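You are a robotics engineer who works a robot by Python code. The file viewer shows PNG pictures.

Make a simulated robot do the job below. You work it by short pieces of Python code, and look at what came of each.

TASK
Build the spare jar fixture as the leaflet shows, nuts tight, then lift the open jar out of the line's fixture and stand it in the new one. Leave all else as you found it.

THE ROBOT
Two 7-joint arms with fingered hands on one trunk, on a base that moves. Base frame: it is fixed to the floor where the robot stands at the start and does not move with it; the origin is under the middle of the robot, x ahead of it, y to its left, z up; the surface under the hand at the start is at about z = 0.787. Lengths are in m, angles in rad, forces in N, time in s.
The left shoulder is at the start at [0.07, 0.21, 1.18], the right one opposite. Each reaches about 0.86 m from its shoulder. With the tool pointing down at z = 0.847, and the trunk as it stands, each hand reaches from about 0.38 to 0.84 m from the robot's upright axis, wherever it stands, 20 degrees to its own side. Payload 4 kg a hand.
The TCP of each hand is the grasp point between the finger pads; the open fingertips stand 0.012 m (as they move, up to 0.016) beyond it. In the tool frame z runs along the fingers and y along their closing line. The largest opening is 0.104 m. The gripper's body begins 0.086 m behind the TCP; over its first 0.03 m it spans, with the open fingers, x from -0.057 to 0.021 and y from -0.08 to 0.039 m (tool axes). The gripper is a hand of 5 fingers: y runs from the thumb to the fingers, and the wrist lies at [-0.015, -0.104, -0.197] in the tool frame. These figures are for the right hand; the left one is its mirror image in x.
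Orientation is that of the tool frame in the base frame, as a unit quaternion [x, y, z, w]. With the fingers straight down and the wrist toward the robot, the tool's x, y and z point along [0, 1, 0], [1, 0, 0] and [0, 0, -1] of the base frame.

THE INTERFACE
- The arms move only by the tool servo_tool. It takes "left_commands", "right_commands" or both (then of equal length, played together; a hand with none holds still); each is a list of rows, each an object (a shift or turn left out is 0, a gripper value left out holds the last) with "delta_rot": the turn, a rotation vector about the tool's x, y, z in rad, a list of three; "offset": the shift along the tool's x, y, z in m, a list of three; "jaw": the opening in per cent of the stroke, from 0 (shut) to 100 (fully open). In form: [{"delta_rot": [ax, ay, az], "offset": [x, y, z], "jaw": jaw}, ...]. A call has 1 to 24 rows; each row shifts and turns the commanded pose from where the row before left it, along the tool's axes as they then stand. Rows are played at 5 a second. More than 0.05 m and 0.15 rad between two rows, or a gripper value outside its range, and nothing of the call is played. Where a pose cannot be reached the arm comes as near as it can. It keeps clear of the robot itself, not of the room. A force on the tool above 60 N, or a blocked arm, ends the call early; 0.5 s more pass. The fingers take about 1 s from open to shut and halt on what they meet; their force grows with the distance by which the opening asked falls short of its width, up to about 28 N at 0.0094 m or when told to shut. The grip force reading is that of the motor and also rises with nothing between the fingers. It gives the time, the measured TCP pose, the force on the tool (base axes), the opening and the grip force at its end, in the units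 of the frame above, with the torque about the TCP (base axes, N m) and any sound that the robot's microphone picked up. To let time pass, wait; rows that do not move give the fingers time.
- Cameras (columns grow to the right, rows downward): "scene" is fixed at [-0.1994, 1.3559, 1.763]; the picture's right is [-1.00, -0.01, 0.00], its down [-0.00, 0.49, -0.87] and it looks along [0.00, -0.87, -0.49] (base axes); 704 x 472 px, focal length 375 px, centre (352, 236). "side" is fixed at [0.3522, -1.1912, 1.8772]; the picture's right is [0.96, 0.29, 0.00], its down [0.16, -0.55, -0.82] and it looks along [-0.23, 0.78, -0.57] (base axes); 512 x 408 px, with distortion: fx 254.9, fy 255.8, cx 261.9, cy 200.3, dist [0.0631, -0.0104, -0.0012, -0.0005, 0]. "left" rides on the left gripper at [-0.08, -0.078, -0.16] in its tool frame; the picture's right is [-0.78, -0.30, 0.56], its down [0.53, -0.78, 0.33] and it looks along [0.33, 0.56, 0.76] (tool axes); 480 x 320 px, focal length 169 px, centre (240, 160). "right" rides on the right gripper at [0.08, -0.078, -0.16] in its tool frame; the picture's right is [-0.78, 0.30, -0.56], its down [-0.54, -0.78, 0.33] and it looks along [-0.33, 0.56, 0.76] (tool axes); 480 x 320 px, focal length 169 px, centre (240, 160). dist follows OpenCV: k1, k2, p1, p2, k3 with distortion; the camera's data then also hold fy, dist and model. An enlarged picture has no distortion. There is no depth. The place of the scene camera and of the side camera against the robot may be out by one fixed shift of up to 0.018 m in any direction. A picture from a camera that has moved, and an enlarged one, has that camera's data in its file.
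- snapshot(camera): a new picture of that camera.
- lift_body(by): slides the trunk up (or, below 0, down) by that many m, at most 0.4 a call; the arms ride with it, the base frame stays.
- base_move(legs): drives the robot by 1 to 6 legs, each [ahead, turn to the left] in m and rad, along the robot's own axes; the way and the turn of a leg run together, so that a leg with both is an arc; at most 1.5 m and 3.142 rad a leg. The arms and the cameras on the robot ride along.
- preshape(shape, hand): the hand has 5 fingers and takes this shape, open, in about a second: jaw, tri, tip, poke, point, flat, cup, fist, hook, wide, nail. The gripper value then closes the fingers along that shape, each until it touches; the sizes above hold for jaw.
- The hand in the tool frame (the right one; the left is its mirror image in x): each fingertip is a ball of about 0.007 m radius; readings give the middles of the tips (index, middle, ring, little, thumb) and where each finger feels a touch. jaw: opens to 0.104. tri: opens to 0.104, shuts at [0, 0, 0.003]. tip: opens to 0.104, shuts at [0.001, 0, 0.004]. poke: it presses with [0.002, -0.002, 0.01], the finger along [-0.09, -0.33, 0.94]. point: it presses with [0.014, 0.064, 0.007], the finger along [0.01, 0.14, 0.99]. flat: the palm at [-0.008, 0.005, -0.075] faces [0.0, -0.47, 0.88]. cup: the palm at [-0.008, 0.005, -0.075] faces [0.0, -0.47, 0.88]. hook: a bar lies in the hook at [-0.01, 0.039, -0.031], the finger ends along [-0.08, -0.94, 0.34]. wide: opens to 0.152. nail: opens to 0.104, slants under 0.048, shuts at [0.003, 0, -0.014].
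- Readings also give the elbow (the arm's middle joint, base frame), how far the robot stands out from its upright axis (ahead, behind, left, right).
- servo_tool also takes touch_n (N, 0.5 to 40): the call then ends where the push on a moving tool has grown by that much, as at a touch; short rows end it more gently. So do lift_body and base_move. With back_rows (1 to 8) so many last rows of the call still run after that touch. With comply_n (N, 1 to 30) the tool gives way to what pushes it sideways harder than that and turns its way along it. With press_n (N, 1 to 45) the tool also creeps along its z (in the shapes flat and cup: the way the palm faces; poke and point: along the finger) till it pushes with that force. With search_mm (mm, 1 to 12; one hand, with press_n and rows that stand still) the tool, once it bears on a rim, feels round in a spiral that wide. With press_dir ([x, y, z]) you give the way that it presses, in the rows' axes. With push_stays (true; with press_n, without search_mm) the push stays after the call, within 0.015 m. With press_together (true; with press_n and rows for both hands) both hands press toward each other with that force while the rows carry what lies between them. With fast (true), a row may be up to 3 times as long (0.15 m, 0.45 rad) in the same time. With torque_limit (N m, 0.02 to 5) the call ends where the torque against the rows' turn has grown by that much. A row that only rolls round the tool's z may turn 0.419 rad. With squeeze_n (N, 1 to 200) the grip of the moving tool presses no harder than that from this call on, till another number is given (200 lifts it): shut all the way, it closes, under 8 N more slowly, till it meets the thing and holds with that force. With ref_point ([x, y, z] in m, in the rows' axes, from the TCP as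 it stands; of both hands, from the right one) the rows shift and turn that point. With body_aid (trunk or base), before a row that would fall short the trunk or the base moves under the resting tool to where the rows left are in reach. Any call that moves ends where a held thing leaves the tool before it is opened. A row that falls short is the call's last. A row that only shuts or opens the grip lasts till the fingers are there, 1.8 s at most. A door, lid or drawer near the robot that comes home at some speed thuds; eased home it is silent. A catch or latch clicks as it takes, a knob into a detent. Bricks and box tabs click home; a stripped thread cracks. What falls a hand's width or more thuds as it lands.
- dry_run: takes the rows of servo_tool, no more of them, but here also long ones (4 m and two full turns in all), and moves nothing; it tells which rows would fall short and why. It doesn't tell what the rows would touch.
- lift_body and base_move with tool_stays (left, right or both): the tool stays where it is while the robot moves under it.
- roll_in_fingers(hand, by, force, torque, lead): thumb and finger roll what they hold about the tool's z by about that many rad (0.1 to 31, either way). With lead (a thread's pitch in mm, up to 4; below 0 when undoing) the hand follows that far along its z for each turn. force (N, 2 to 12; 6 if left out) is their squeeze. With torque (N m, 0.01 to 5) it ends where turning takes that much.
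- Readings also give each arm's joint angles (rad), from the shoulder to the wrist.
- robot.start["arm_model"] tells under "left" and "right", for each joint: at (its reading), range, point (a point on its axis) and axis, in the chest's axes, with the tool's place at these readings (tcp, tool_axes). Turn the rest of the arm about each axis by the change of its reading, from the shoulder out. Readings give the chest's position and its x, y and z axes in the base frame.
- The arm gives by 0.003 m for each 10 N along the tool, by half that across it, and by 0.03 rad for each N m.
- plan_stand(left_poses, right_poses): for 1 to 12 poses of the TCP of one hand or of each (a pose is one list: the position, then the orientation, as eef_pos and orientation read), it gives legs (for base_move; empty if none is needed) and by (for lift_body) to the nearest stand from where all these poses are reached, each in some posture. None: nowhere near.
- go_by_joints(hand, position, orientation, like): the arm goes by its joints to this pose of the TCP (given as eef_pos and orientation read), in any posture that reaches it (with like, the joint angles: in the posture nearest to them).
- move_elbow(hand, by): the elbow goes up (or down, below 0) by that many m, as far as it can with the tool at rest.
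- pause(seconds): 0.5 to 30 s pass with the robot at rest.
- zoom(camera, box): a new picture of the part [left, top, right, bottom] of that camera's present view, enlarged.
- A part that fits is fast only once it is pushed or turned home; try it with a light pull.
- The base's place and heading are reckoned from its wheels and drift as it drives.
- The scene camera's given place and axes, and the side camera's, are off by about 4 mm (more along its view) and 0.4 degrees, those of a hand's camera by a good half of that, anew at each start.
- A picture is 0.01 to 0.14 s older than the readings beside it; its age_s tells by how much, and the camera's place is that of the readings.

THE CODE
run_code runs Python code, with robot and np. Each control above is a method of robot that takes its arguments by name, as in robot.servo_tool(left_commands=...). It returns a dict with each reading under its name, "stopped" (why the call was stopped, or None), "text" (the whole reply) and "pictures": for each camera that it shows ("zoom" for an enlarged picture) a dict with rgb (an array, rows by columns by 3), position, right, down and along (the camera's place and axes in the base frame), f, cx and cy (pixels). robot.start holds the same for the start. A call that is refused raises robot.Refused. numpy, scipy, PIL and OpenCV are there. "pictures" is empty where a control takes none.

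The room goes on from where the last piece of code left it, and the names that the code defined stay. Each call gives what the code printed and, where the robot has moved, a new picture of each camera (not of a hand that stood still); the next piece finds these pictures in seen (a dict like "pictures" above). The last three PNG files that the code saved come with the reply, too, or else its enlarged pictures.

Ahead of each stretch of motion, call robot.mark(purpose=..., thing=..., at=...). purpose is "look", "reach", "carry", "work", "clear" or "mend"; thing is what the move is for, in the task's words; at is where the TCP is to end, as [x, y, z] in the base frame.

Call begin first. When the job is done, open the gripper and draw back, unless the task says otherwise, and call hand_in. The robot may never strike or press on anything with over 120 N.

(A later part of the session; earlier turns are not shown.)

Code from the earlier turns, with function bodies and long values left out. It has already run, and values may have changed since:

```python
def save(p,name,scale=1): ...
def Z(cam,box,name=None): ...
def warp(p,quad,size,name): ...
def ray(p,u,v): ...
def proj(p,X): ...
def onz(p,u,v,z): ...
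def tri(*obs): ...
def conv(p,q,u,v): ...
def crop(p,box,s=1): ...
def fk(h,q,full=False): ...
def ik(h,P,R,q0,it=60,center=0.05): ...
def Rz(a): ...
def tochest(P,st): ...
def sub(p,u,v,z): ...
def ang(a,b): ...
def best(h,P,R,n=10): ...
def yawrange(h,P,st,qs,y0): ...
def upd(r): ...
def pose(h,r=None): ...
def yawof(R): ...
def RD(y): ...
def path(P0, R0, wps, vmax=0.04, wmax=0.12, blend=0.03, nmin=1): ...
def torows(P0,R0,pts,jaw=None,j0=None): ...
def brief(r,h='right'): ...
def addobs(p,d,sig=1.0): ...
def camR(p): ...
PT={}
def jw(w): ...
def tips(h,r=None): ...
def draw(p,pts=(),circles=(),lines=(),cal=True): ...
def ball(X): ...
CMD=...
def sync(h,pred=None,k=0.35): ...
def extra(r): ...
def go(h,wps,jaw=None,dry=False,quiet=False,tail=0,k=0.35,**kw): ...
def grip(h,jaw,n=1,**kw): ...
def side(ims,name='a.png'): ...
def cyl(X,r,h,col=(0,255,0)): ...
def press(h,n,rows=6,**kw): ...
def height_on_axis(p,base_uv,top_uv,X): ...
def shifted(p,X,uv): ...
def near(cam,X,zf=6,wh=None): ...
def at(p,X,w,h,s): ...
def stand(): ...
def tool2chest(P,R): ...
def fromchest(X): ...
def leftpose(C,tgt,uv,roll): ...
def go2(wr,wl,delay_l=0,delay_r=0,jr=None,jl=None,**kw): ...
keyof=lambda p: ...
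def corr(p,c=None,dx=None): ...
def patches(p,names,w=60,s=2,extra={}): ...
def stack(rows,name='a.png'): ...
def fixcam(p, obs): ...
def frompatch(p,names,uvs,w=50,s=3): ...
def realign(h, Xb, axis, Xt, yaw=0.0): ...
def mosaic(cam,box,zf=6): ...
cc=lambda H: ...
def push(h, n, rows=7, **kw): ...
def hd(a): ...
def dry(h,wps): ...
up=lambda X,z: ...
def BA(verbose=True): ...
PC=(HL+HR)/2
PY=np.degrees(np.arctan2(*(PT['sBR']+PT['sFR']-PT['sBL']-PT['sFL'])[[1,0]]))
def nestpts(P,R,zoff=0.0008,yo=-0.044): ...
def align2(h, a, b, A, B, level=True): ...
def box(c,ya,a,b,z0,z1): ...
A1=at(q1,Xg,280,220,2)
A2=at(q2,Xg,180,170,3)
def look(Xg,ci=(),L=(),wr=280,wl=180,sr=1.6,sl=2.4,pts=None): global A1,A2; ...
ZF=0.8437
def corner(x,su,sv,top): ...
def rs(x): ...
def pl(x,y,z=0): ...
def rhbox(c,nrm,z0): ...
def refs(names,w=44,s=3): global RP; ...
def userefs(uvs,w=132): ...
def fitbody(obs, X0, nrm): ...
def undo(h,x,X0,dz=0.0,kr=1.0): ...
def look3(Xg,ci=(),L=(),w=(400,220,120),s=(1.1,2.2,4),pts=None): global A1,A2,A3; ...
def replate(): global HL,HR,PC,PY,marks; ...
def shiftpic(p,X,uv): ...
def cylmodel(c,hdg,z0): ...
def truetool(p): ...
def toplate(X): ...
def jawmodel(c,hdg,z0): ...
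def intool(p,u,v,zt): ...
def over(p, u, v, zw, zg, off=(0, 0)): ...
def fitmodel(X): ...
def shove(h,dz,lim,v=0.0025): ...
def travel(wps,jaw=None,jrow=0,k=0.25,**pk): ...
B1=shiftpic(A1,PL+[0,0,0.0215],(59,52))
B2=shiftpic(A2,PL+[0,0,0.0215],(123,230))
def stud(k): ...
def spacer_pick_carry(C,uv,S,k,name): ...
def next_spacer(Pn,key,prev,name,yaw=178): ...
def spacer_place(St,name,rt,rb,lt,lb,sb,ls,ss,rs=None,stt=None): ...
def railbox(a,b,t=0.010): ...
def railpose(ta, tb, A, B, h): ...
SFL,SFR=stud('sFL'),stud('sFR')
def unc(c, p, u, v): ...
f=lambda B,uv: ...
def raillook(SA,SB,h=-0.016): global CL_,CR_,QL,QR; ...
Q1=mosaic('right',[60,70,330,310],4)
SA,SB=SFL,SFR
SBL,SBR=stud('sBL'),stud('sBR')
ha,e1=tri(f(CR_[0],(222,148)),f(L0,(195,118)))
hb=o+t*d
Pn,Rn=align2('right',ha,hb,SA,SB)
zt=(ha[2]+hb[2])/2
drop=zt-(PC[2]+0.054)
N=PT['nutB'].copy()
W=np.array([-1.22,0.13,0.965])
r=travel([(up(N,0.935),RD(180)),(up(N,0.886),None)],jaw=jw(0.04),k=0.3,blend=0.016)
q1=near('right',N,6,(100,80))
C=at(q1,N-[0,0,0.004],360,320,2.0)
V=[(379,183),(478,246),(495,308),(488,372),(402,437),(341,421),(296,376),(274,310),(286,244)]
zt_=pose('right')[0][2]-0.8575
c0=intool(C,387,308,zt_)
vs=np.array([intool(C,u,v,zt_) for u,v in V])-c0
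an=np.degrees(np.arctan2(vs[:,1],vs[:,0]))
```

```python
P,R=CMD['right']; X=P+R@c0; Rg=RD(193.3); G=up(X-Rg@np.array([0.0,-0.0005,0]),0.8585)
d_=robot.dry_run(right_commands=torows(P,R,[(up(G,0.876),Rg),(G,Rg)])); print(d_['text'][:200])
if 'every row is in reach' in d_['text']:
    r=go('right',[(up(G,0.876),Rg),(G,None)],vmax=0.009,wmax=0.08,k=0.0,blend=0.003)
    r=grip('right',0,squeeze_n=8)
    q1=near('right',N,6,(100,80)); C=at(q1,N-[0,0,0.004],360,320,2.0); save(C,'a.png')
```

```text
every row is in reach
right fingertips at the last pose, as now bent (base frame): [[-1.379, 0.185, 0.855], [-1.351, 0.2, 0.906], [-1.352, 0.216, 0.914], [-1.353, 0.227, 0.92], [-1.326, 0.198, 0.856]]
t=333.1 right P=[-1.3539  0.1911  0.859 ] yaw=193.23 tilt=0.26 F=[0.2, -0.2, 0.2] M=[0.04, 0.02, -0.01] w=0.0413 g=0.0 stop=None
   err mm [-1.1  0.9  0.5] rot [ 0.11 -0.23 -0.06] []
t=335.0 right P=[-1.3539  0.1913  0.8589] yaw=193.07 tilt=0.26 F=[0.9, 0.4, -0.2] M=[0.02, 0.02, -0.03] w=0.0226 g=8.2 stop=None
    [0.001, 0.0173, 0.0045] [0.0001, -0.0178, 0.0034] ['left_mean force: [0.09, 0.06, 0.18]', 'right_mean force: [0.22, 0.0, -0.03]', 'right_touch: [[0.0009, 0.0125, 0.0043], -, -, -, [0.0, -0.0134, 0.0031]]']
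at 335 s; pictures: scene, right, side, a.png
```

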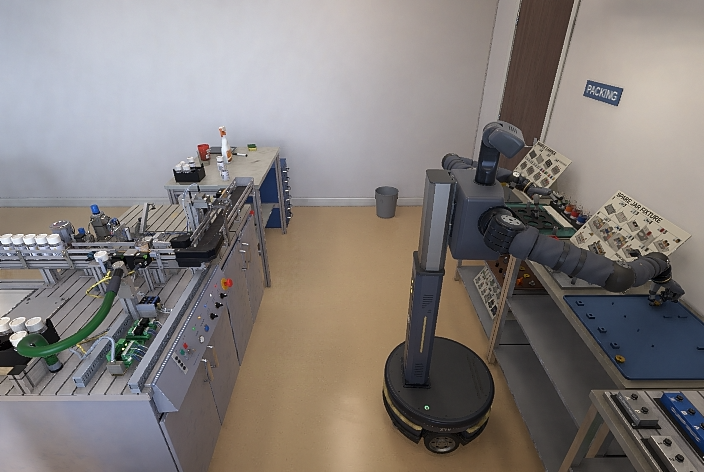

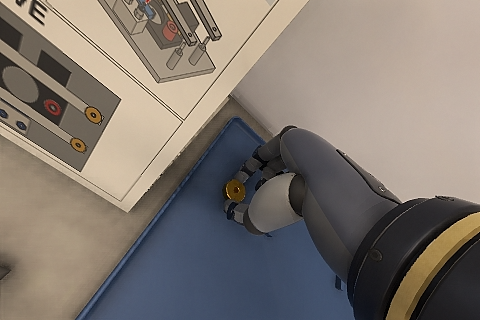

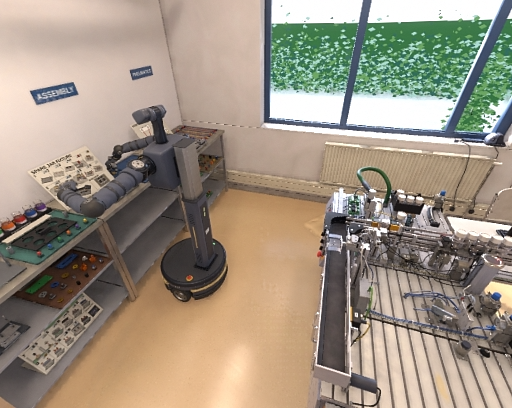

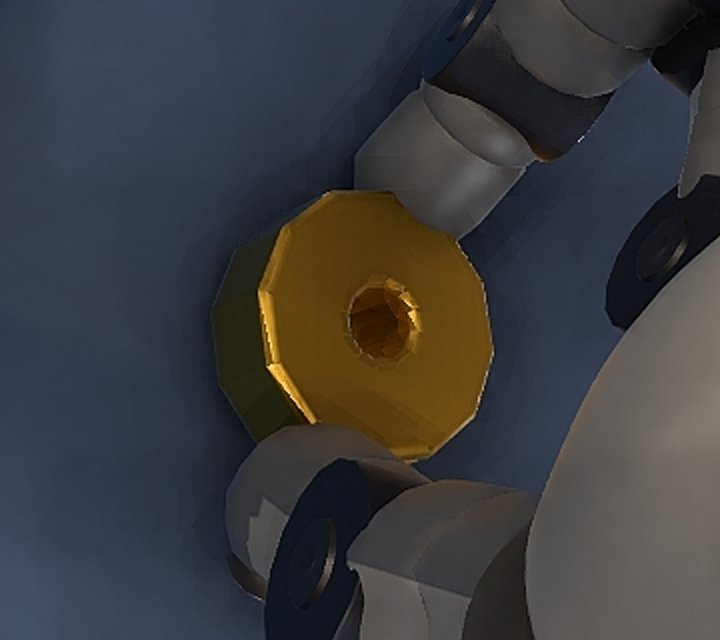

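```python
tn=intool(C,384,321,0.001); print(np.round(tn*1000,1))
def nut_carry(G,tn,k,name,via,yaw=PY+90):
    St=stud(k); Rw=RD(yaw); T=up(St-Rw@tn,St[2]+0.005+0.0108)
    robot.mark(purpose='carry',thing=name,at=up(T,0.934).tolist())
    r=go('right',[(up(G,0.94),None)]+via+[(up(T,0.975),Rw),(T,None)],blend=0.018,k=0.0)
    ci=cyl(St+[0,0,0.005],0.013,0.010)+[(St+[0,0,0.015],0.003),(St,0.002,(255,0,0)),(St-[0,0,0.016],0.0036,(255,0,0))]
    look3(St+[0,0,0.003],ci,[],w=(300,260,110),s=(2.0,2.3,3.5),pts=[])
    return St
St=nut_carry(G,tn,'sBR','nut 1',[(np.array([-1.25,0.15,0.975]),RD(189))])
```

```text
[-0.1  0.2  1. ]
t=337.5 right P=[-1.1628  0.0884  0.9426] yaw=185.59 tilt=0.23 F=[0.2, 0.4, -1.2] M=[0.01, -0.01, -0.01] w=0.0229 g=8.8 stop=None
   err mm [-0.9  0.9  1.1] rot [ 0.17 -0.15 -0.2 ] ['right_touch: [[0.0015, 0.0119, 0.0037], -, -, -, [-0.0007, -0.0128, 0.0029]]']
offsets 600 1198
at 337 s; pictures: scene, right, side, a.png
```

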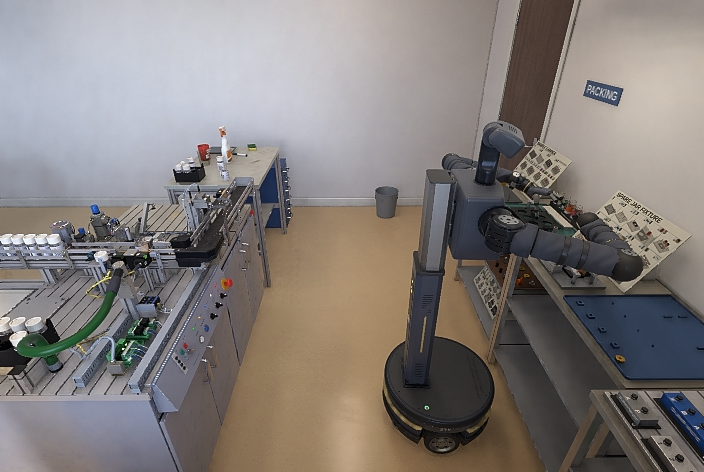

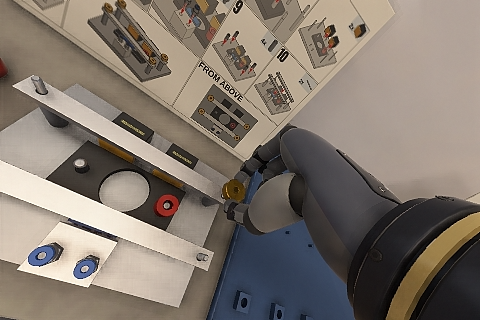

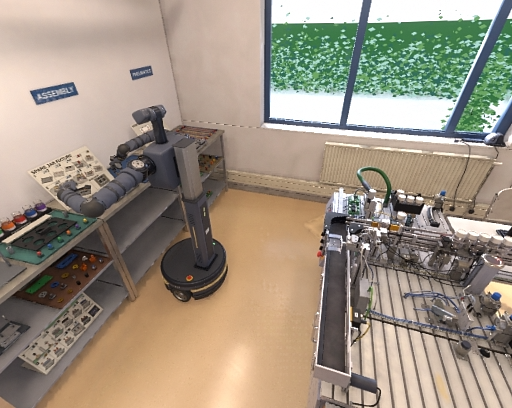

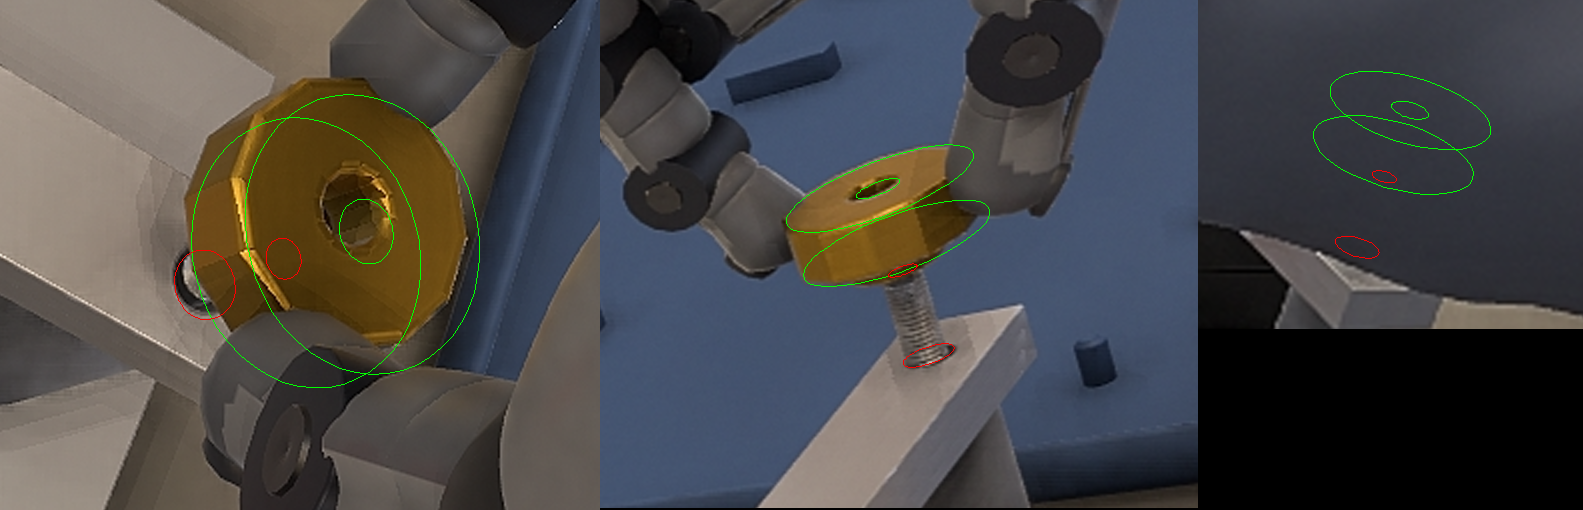

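```python
def nut_meas(St,rh,lh,rs,ls):
    global B1,B2
    Z=St-[0,0,0.016]; B1=shiftpic(A1,Z,rs); B2=shiftpic(A2,Z,ls)
    X,e=tri(f(B1,rh),f(B2,lh)); print(toplate(X)-toplate(St),np.round(e,4))
    ci=cyl(X-[0,0,0.010],0.013,0.010)+[(X,0.0035),(St,0.002,(255,0,0)),(Z,0.0036,(255,0,0))]
    side([draw(B1,[],ci),draw(B2,[],ci)]); return X
X=nut_meas(St,(357,205),(274,188),(204,281),(328,355))
```

```text
[-2.   0.3 16. ] [0.0008 0.0008]
at 337 s; pictures: a.png
```

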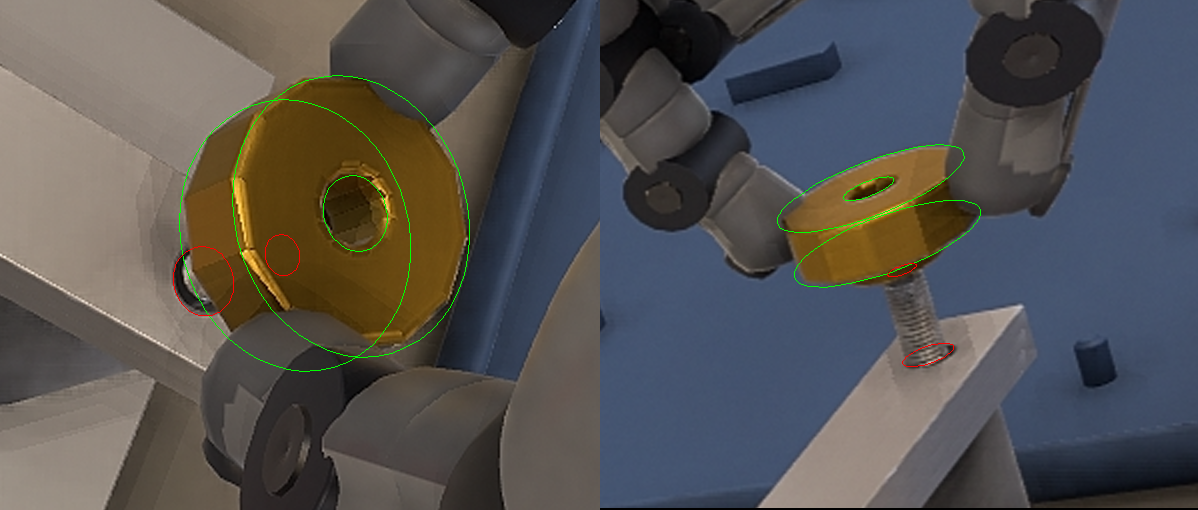

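```python
QR=mosaic('right',[20,60,260,280],6)
ci=[(s_,0.002,(255,0,0)) for s_ in(SFL,SFR,SBL,SBR)]+[(s_-[0,0,0.016],0.003,(255,255,0)) for s_ in(SFL,SFR,SBL,SBR)]
CR_=[at(QR,SBL-[0,0,0.008],180,200,2.4),at(QR,SFR-[0,0,0.008],160,200,2.4),at(QR,SBR+[0,0,0.002],280,200,2.4)]
side([draw(c,[],ci) for c in CR_],'a.png'); print(np.cumsum([c['rgb'].shape[1] for c in CR_]))
```

```text
[ 432  816 1488]
at 337 s; pictures: a.png
```

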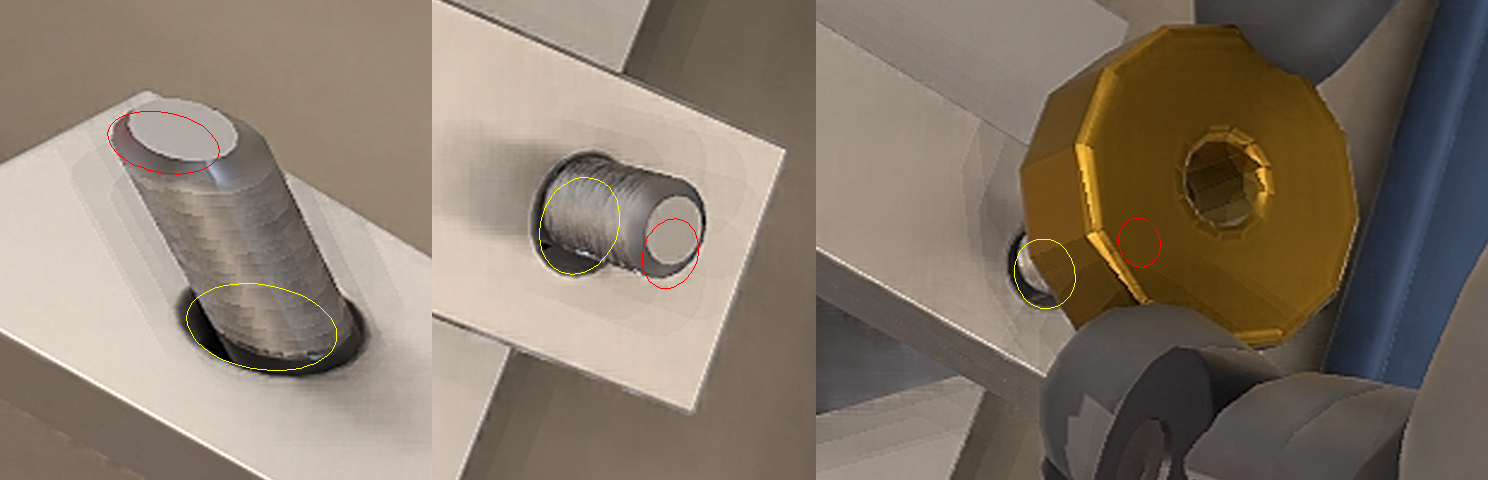

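```python
fixcam(QR,[(SBL,*unc(CR_[0],QR,182,130)),(SFR,*unc(CR_[1],QR,241,230)),(SBR-[0,0,0.016],*unc(CR_[2],QR,232,260))])
X,e=tri(f(CR_[2],(411,181)),f(B2,(274.5,187.5))); print(toplate(X)-toplate(St),np.round(e,4))
ci=cyl(X-[0,0,0.010],0.013,0.010)+[(X,0.0035),(St,0.002,(255,0,0)),(St-[0,0,0.016],0.003,(255,0,0))]
side([draw(CR_[2],[],ci),draw(B2,[],ci)])
```

```text
fix right [ 1.   0.3  0.3  0.3 -1.1 -0. ] rms 0.21
[-2.  -0.3 16. ] [0.0002 0.0002]
at 337 s; pictures: a.png
```

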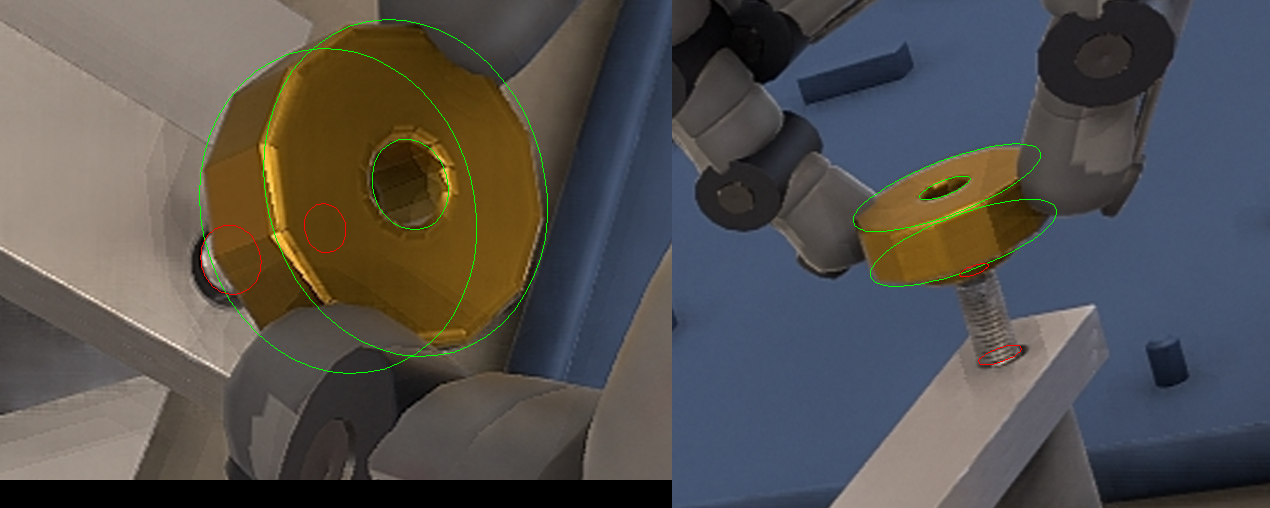

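```python
Pn,Rn=realign('right',X,[0,0,1],up(St,X[2]-0.002)); z0=Pn[2]-(X[2]-0.002-0.010-St[2]); print('TCP z with nut bottom at stud top',z0)
robot.mark(purpose='work',thing='nut 1',at=up(Pn,z0-0.016).tolist())
r=go('right',[(Pn,Rn),(up(Pn,z0-0.012),None)],vmax=0.002,touch_n=2.5,blend=0,k=0)
print('depth',z0-pose('right')[0][2])
def nutlook(St,h):
    ci=cyl(St+[0,0,h],0.013,0.010)+[(St+[0,0,h+0.010],0.0035),(St,0.002,(255,0,0))]
    look3(St+[0,0,-0.002],ci,[],w=(300,260,110),s=(2.0,2.3,3.5),pts=[])
nutlook(St,pose('right')[0][2]-z0)
```

```text
TCP z with nut bottom at stud top 0.9354921543059073
t=340.3 right P=[-1.1627  0.0904  0.928 ] yaw=185.68 tilt=0.23 F=[0.7, 0.7, 1.0] M=[0.01, 0.02, 0.04] w=0.0232 g=8.0 stop=stopped in row 12 (right hand): the force on the tool changed by as much as was asked; the commanded pose now lies on the row's line, as far along as the tool got
   err mm [-0.3  1.   4.5] rot [ 0.17 -0.15 -0.11] ['right_touch: [[0.001, 0.0129, 0.0044], -, -, -, [0.0001, -0.0133, 0.0018]]', "stopped in row 12 (right hand): the force on the tool changed by as much as was asked; the commanded pose now lies on the row's line, as far along as the tool got"]
depth 0.007492154305907217
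offsets 600 1198
at 340 s; pictures: scene, right, side, a.png
```

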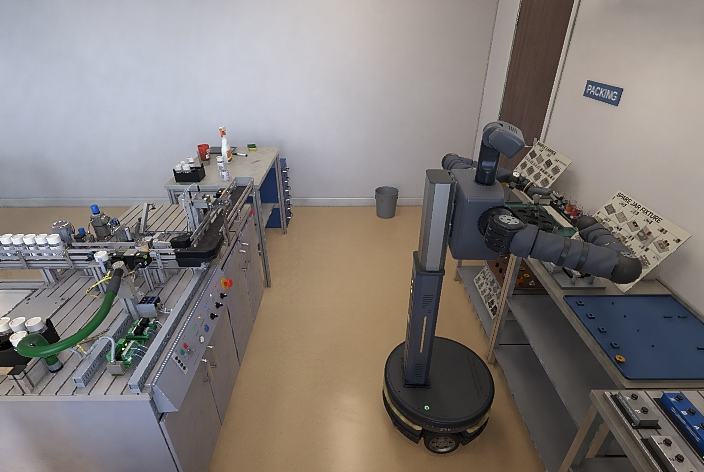

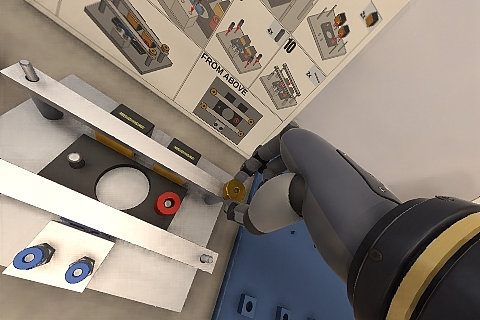

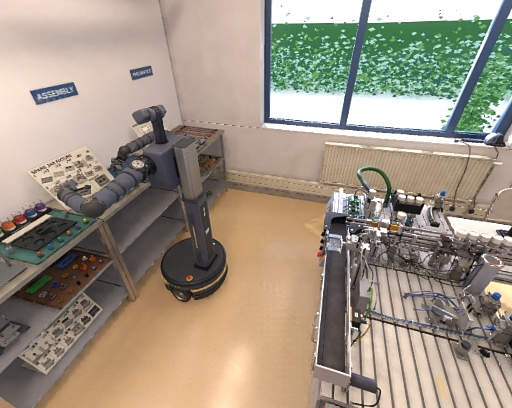

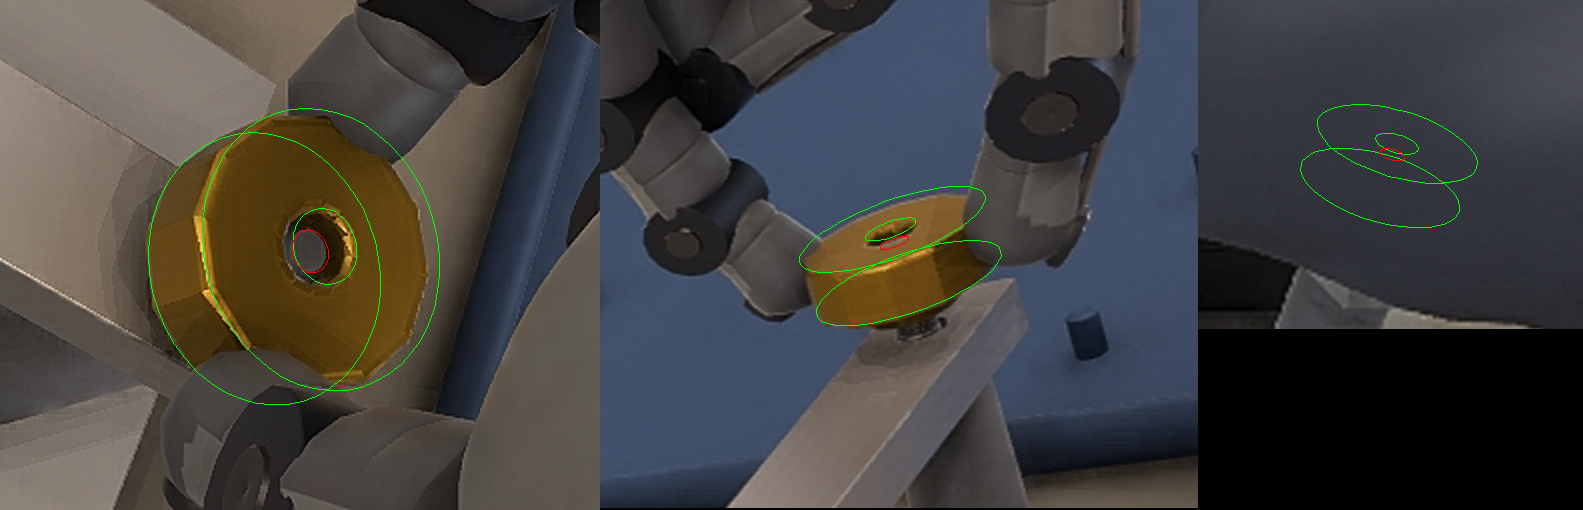

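```python
Lb=at(near('left',St),St-[0,0,0.008],200,170,3.5)
r=upd(robot.roll_in_fingers(hand='right',by=12.6,force=7,torque=0.08,lead=1.0)); print(r['text'][:1500])
La=at(near('left',St),St-[0,0,0.008],200,170,3.5)
ci=[(St-[0,0,0.016],0.007,(255,0,0))]
side([draw(Lb,[St],ci),draw(La,[St],ci)])
```

```text
time: 372.4
left_eef_pos: [-1.089, -0.2603, 1.0069]
left_orientation: [-0.446, 0.842, 0.295, -0.076]
left_ft_force: [0.1, -0.6, -0.5]
left_moment: [0.01, 0.0, 0.01]
left_gripper_width: 0.1041
left_grip_force: 0.0
left_shape: jaw
left_fingertips: [[-0.0063, 0.0576, 0.0026], [0.0109, 0.0592, 0.0042], [0.0277, 0.0601, -0.0003], [0.0432, 0.0567, -0.0194], [-0.0005, -0.0597, 0.0016]]
left_joint angles: [1.99, 1.726, -2.182, 2.047, 2.519, -0.401, -1.038]
left_elbow: [-0.6504, -0.4759, 1.1526]
right_eef_pos: [-1.163, 0.0895, 0.9258]
right_orientation: [0.741, -0.671, 0.0, -0.002]
right_ft_force: [-0.3, -0.4, 0.4]
right_moment: [0.03, 0.01, -0.01]
right_gripper_width: 0.0308
right_grip_force: 0.1
right_shape: tip
right_fingertips: [[0.0059, 0.0208, 0.0043], [-0.0077, -0.0034, -0.0508], [-0.0251, -0.0061, -0.0578], [-0.0362, -0.0075, -0.0644], [-0.005, -0.0227, 0.0027]]
right_joint angles: [1.48, 0.471, -1.639, 1.913, -2.325, 1.405, -1.672]
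right_elbow: [-1.0168, 0.4214, 1.1484]
trunk travel left (down, up): [-0.673, 0.267]
robot x, y, heading: [-0.6284, 0.0805, -3.102]
stands out: [0.579, 0.27, 0.619, 0.418]
chest position: [-0.6295, 0.0791, 1.1778]
chest axes: [[-0.9991, -0.0424, -0.0001], [0.0424, -0.9991, -0.0002], [-0.0001, -0.0002, 1.0]]
fingers rolled: 12.566
strokes: 16
at 372 s; pictures: scene, right, side, a.png
```

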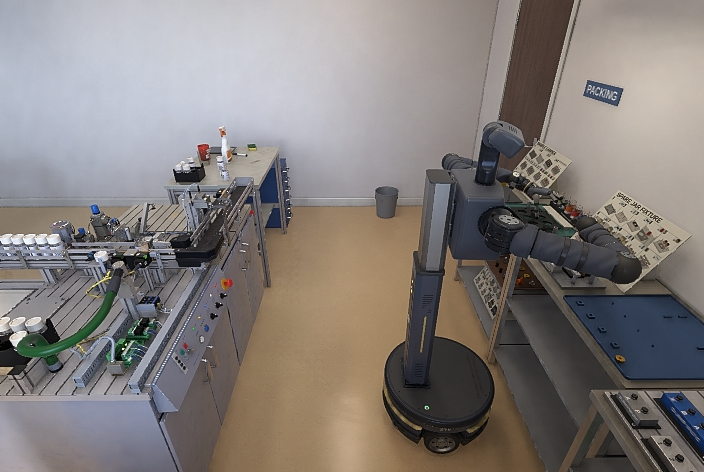

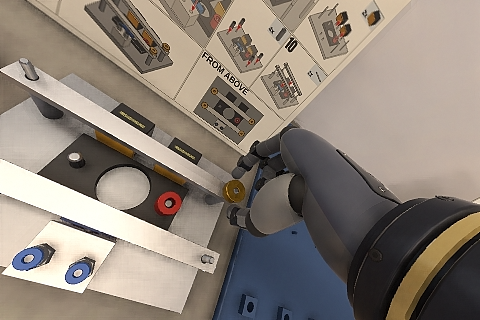

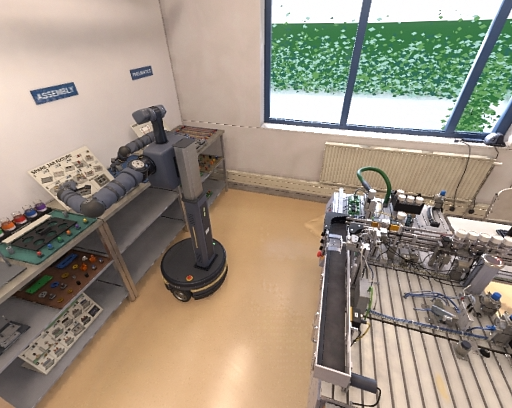

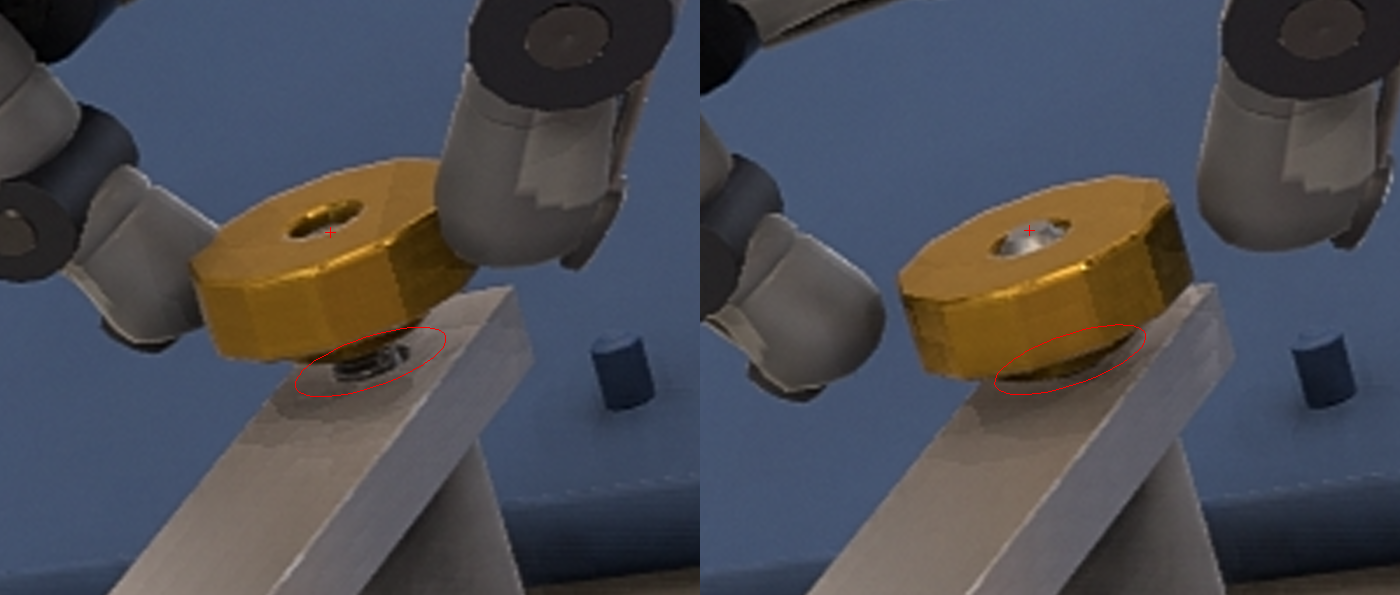

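```python
def rollinfo(r):
    L=[l for l in r['text'].split('\n') if not l.startswith(('left','trunk','robot','stands','chest','right_joint','right_elbow','right_shape','right_orient'))]; print('\n'.join(L)); print('stopped:',r['stopped'])
r=upd(robot.roll_in_fingers(hand='right',by=14,force=10,torque=0.15,lead=1.0)); rollinfo(r)
Lb=La; La=at(near('left',St),St-[0,0,0.008],200,170,3.5)
side([draw(Lb,[St],ci),draw(La,[St],ci)])
```

```text
time: 427.7
right_eef_pos: [-1.1447, 0.0856, 0.9239]
right_ft_force: [2.2, 1.4, 0.0]
right_mean force: [5.35, 3.38, 0.18]
right_moment: [0.0, 0.01, 0.01]
right_gripper_width: 0.0054
right_grip_force: 7.1
right_fingertips: [[0.0006, 0.0121, 0.0038], [-0.0094, -0.0045, -0.0481], [-0.0257, -0.0066, -0.0564], [-0.0361, -0.0072, -0.0632], [-0.0013, 0.0016, 0.0008]]
fingers rolled: 11.467
strokes: 15
stopped: the grip shut on nothing
stopped: the grip shut on nothing
at 428 s; pictures: scene, right, side, a.png
```

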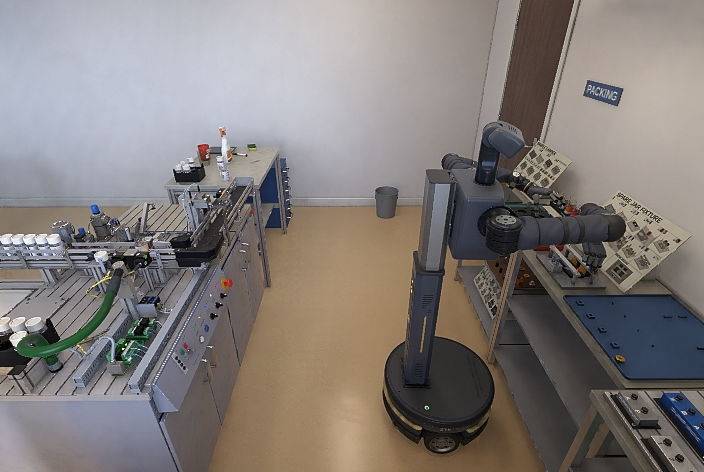

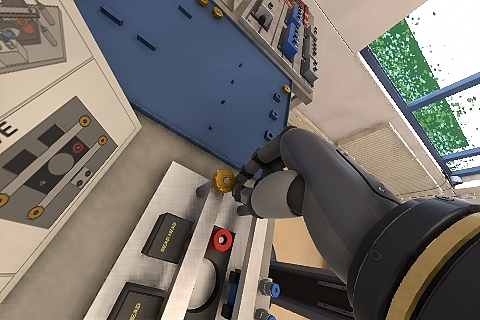

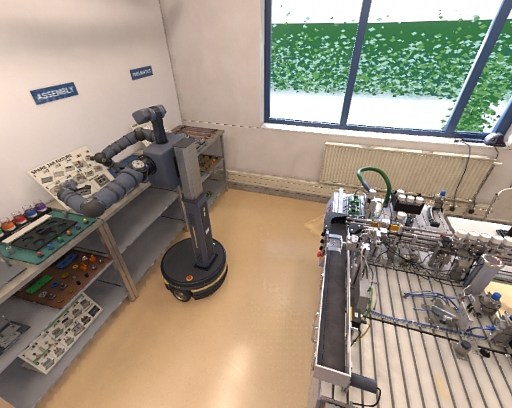

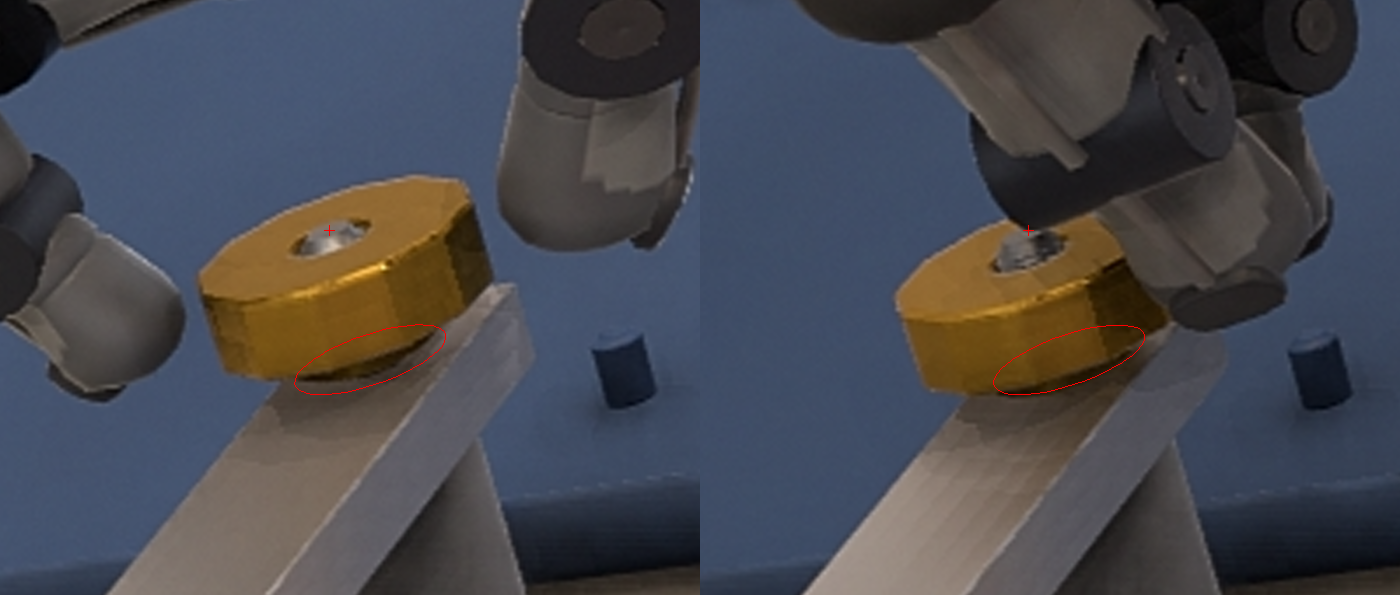

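```python
print(r['text']); sync('right'); brief(r)
QL=mosaic('left',[280,60,440,220],6)
ci=[(s_,0.002,(255,0,0)) for s_ in(SFL,SFR,SBL,SBR)]
draw(QL,[],ci).save('a.png')
QR=mosaic('right',[160,130,310,260],6); draw(QR,[],ci).save('b.png')
```

```text
time: 427.7
left_eef_pos: [-1.0886, -0.2603, 1.0072]
left_orientation: [-0.446, 0.842, 0.295, -0.076]
left_ft_force: [-0.5, 0.7, -0.3]
left_mean force: [0.18, -0.13, 0.0]
left_moment: [0.02, -0.01, 0.03]
left_gripper_width: 0.1041
left_grip_force: 0.0
left_shape: jaw
left_fingertips: [[-0.0063, 0.0576, 0.0026], [0.0109, 0.0592, 0.0042], [0.0277, 0.0601, -0.0003], [0.0432, 0.0567, -0.0194], [-0.0005, -0.0597, 0.0016]]
left_joint angles: [1.99, 1.726, -2.182, 2.047, 2.519, -0.401, -1.038]
left_elbow: [-0.6504, -0.4759, 1.1526]
right_eef_pos: [-1.1447, 0.0856, 0.9239]
right_orientation: [-0.018, 1.0, 0.006, 0.007]
right_ft_force: [2.2, 1.4, 0.0]
right_mean force: [5.35, 3.38, 0.18]
right_moment: [0.0, 0.01, 0.01]
right_gripper_width: 0.0054
right_grip_force: 7.1
right_shape: tip
right_fingertips: [[0.0006, 0.0121, 0.0038], [-0.0094, -0.0045, -0.0481], [-0.0257, -0.0066, -0.0564], [-0.0361, -0.0072, -0.0632], [-0.0013, 0.0016, 0.0008]]
right_joint angles: [1.653, -0.012, -1.874, 1.306, -1.578, 1.937, -0.297]
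right_elbow: [-1.0366, 0.2681, 1.2023]
trunk travel left (down, up): [-0.673, 0.267]
robot x, y, heading: [-0.6284, 0.0805, -3.102]
stands out: [0.55, 0.27, 0.619, 0.308]
chest position: [-0.6291, 0.0792, 1.1778]
chest axes: [[-0.9991, -0.0425, 0.0003], [0.0425, -0.9991, -0.0001], [0.0003, -0.0001, 1.0]]
fingers rolled: 11.467
strokes: 15
stopped: the grip shut on nothing
t=427.7 right P=[-1.1447  0.0856  0.9239] yaw=92.07 tilt=1.06 F=[2.2, 1.4, 0.0] M=[0.0, 0.01, 0.01] w=0.0054 g=7.1 stop=the grip shut on nothing
at 428 s; pictures: a.png, b.png
```

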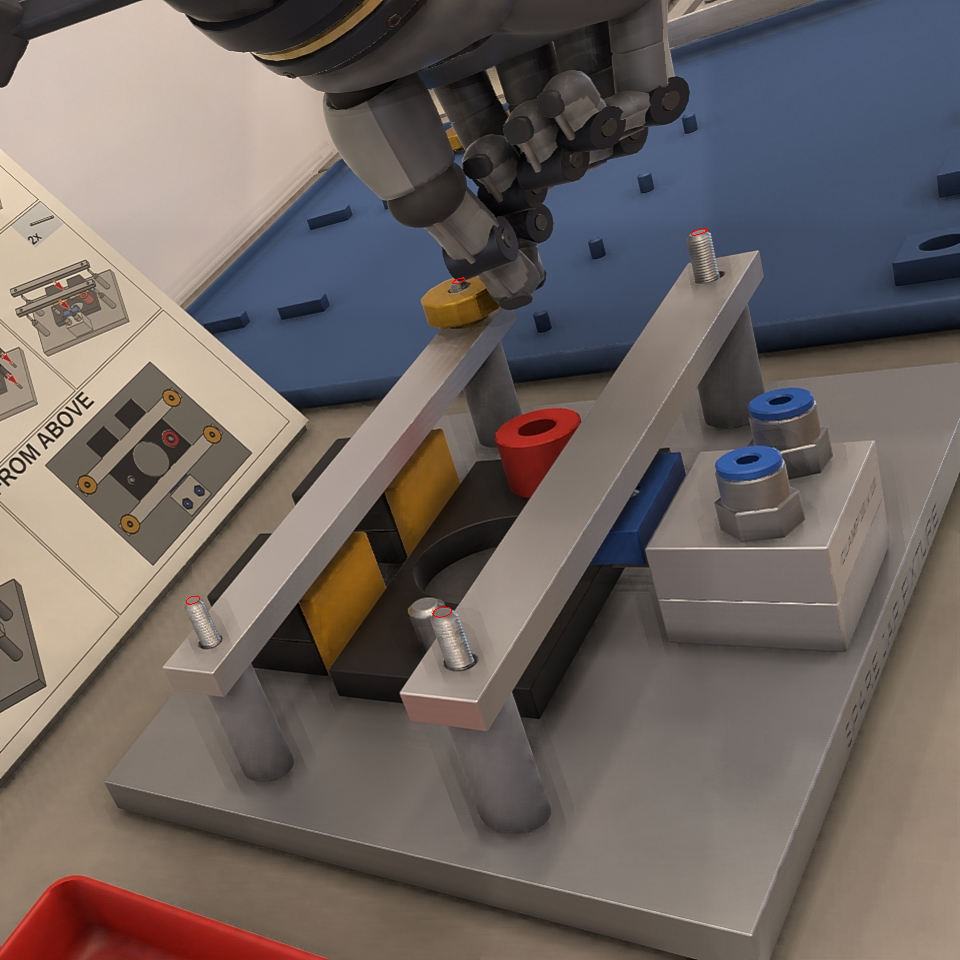

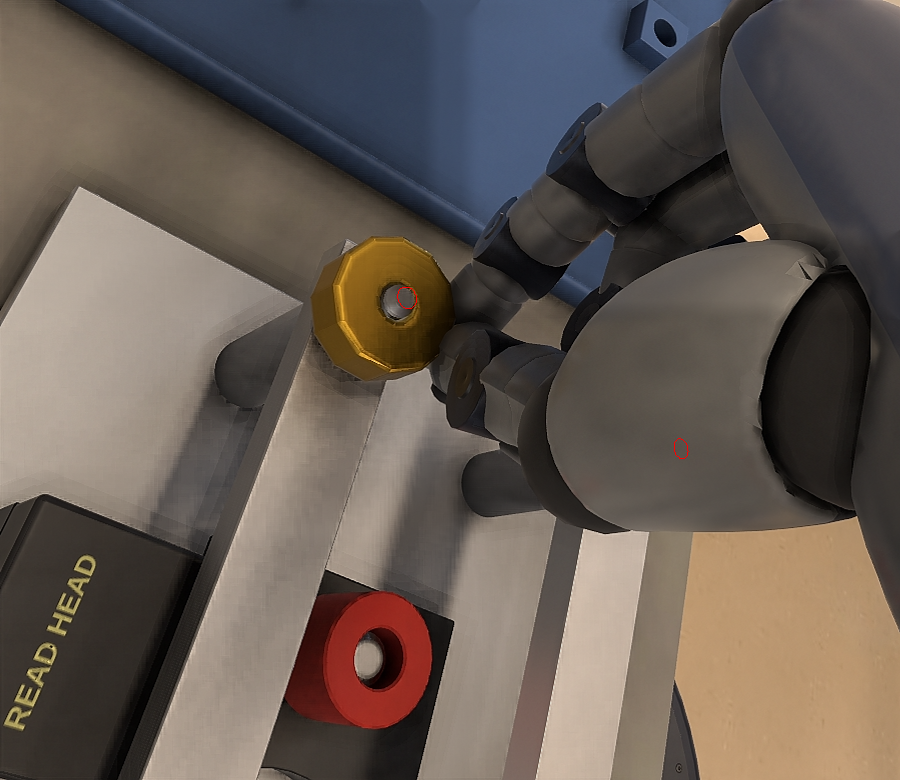

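```python
q=corr(Q1)
rim=[onz(q,u,v,0.854) for u,v in[(1030,740),(1024,950)]]; print(np.round(rim,4))
d=rim[1]-rim[0]; d/=np.linalg.norm(d); n_=np.array([-d[1],d[0],0]); print(np.degrees(np.arctan2(d[1],d[0])))
for k in('nut3','nut4','nutF'): print(k,round(1000*(PT[k]-rim[0])@n_,1))
QT=mosaic('right',[180,0,310,150],6)
draw(QT,[PT[k] for k in('nut3','nut4','nutF')],[(PT[k],0.013) for k in('nut3','nut4','nutF')],[[rim[0]-0.05*d,rim[0]+0.4*d]]).save('a.png')
S_=mosaic('scene',[560,280,704,400],6); save(S_,'b.png')
```

```text
[[-1.4269  0.5184  0.854 ]
 [-1.3597  0.5264  0.854 ]]
6.831872430127041
nut3 -37.1
nut4 -32.4
nutF -74.4
at 428 s; pictures: a.png, b.png
```

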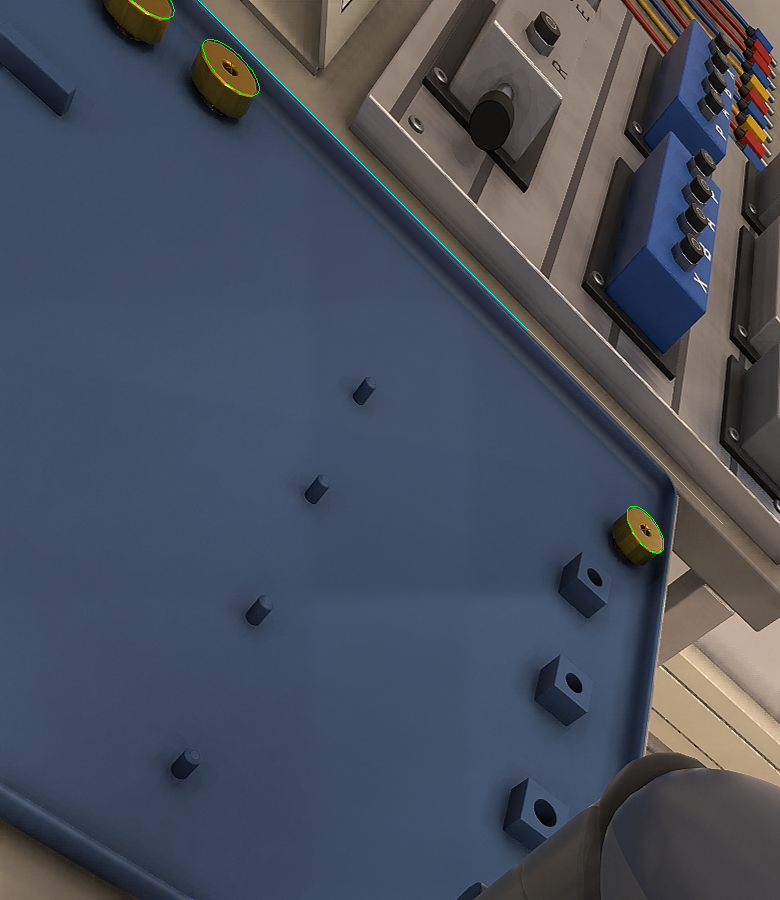

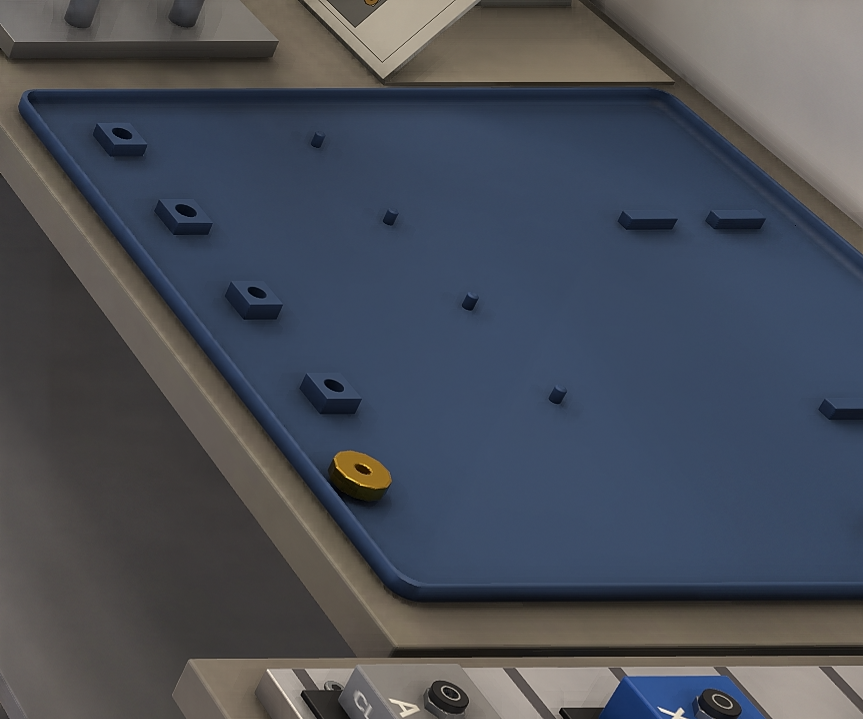

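```python
q=corr(QT); fr=[onz(q,u,v,0.854) for u,v in[(676,520),(646,750)]]; d=fr[0]-fr[1]; d/=np.linalg.norm(d); print(np.degrees(np.arctan2(d[1],d[0])), 1000*np.cross(d,PT['nutF']-fr[0])[2])
blk=onz(q,595,577,0.854); print('block',np.round((blk-PT['nutF'])*1000,1))
P,R=pose('right'); CMD['right']=(P,R); N=PT['nutF'].copy()
wps=[(P+[0.003,0,0.012],None),(up(P,0.975)+[0.003,0,0],RD(95)),(up(N,0.95)+[-0.005,-0.02,0],RD(98)),(up(N,0.886),None)]
d_=dry('right',wps)
if 'every row is in reach' in d_['text']:
    robot.mark(purpose='reach',thing='nut 2',at=up(N,0.8585).tolist())
    r=travel(wps,jaw=jw(0.037),jrow=3,k=0.3,blend=0.014)
    q1=near('right',N,6,(100,80)); C=at(q1,N-[0,0,0.004],360,320,2.0)
    draw(C,[N],[(N,0.013),(N,0.003)]).save('a.png'); print(r['right_fingertips'][0],r['right_fingertips'][4])
```

```text
95.7611547480416 22.10859821680887
block [-16.  -58.6  -4. ]
every row is in reach
right fingertips at the last pose, as now bent (base frame): [[-1.083, 0.498, 0.883], [-1.07, 0.482, 0.935], [-1.054, 0.481, 0.943], [-1.043, 0.482, 0.95], [-1.078, 0.486, 0.886]]
t=428.7 right P=[-1.1447  0.0883  0.9516] yaw=93.44 tilt=0.77 F=[-0.1, -0.5, 0.8] M=[0.03, -0.02, 0.0] w=0.0 g=2.5 stop=stopped in row 3 (right hand): the held thing left the tool; the commanded pose is now the measured one
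   err [ -65.7 -396.9   65.6] ['stopped in row 3 (right hand): the held thing left the tool; the commanded pose is now the measured one']
[0.0002, 0.0076, 0.0049] [-0.0012, -0.005, 0.0032]
at 429 s; pictures: scene, right, side, a.png
```

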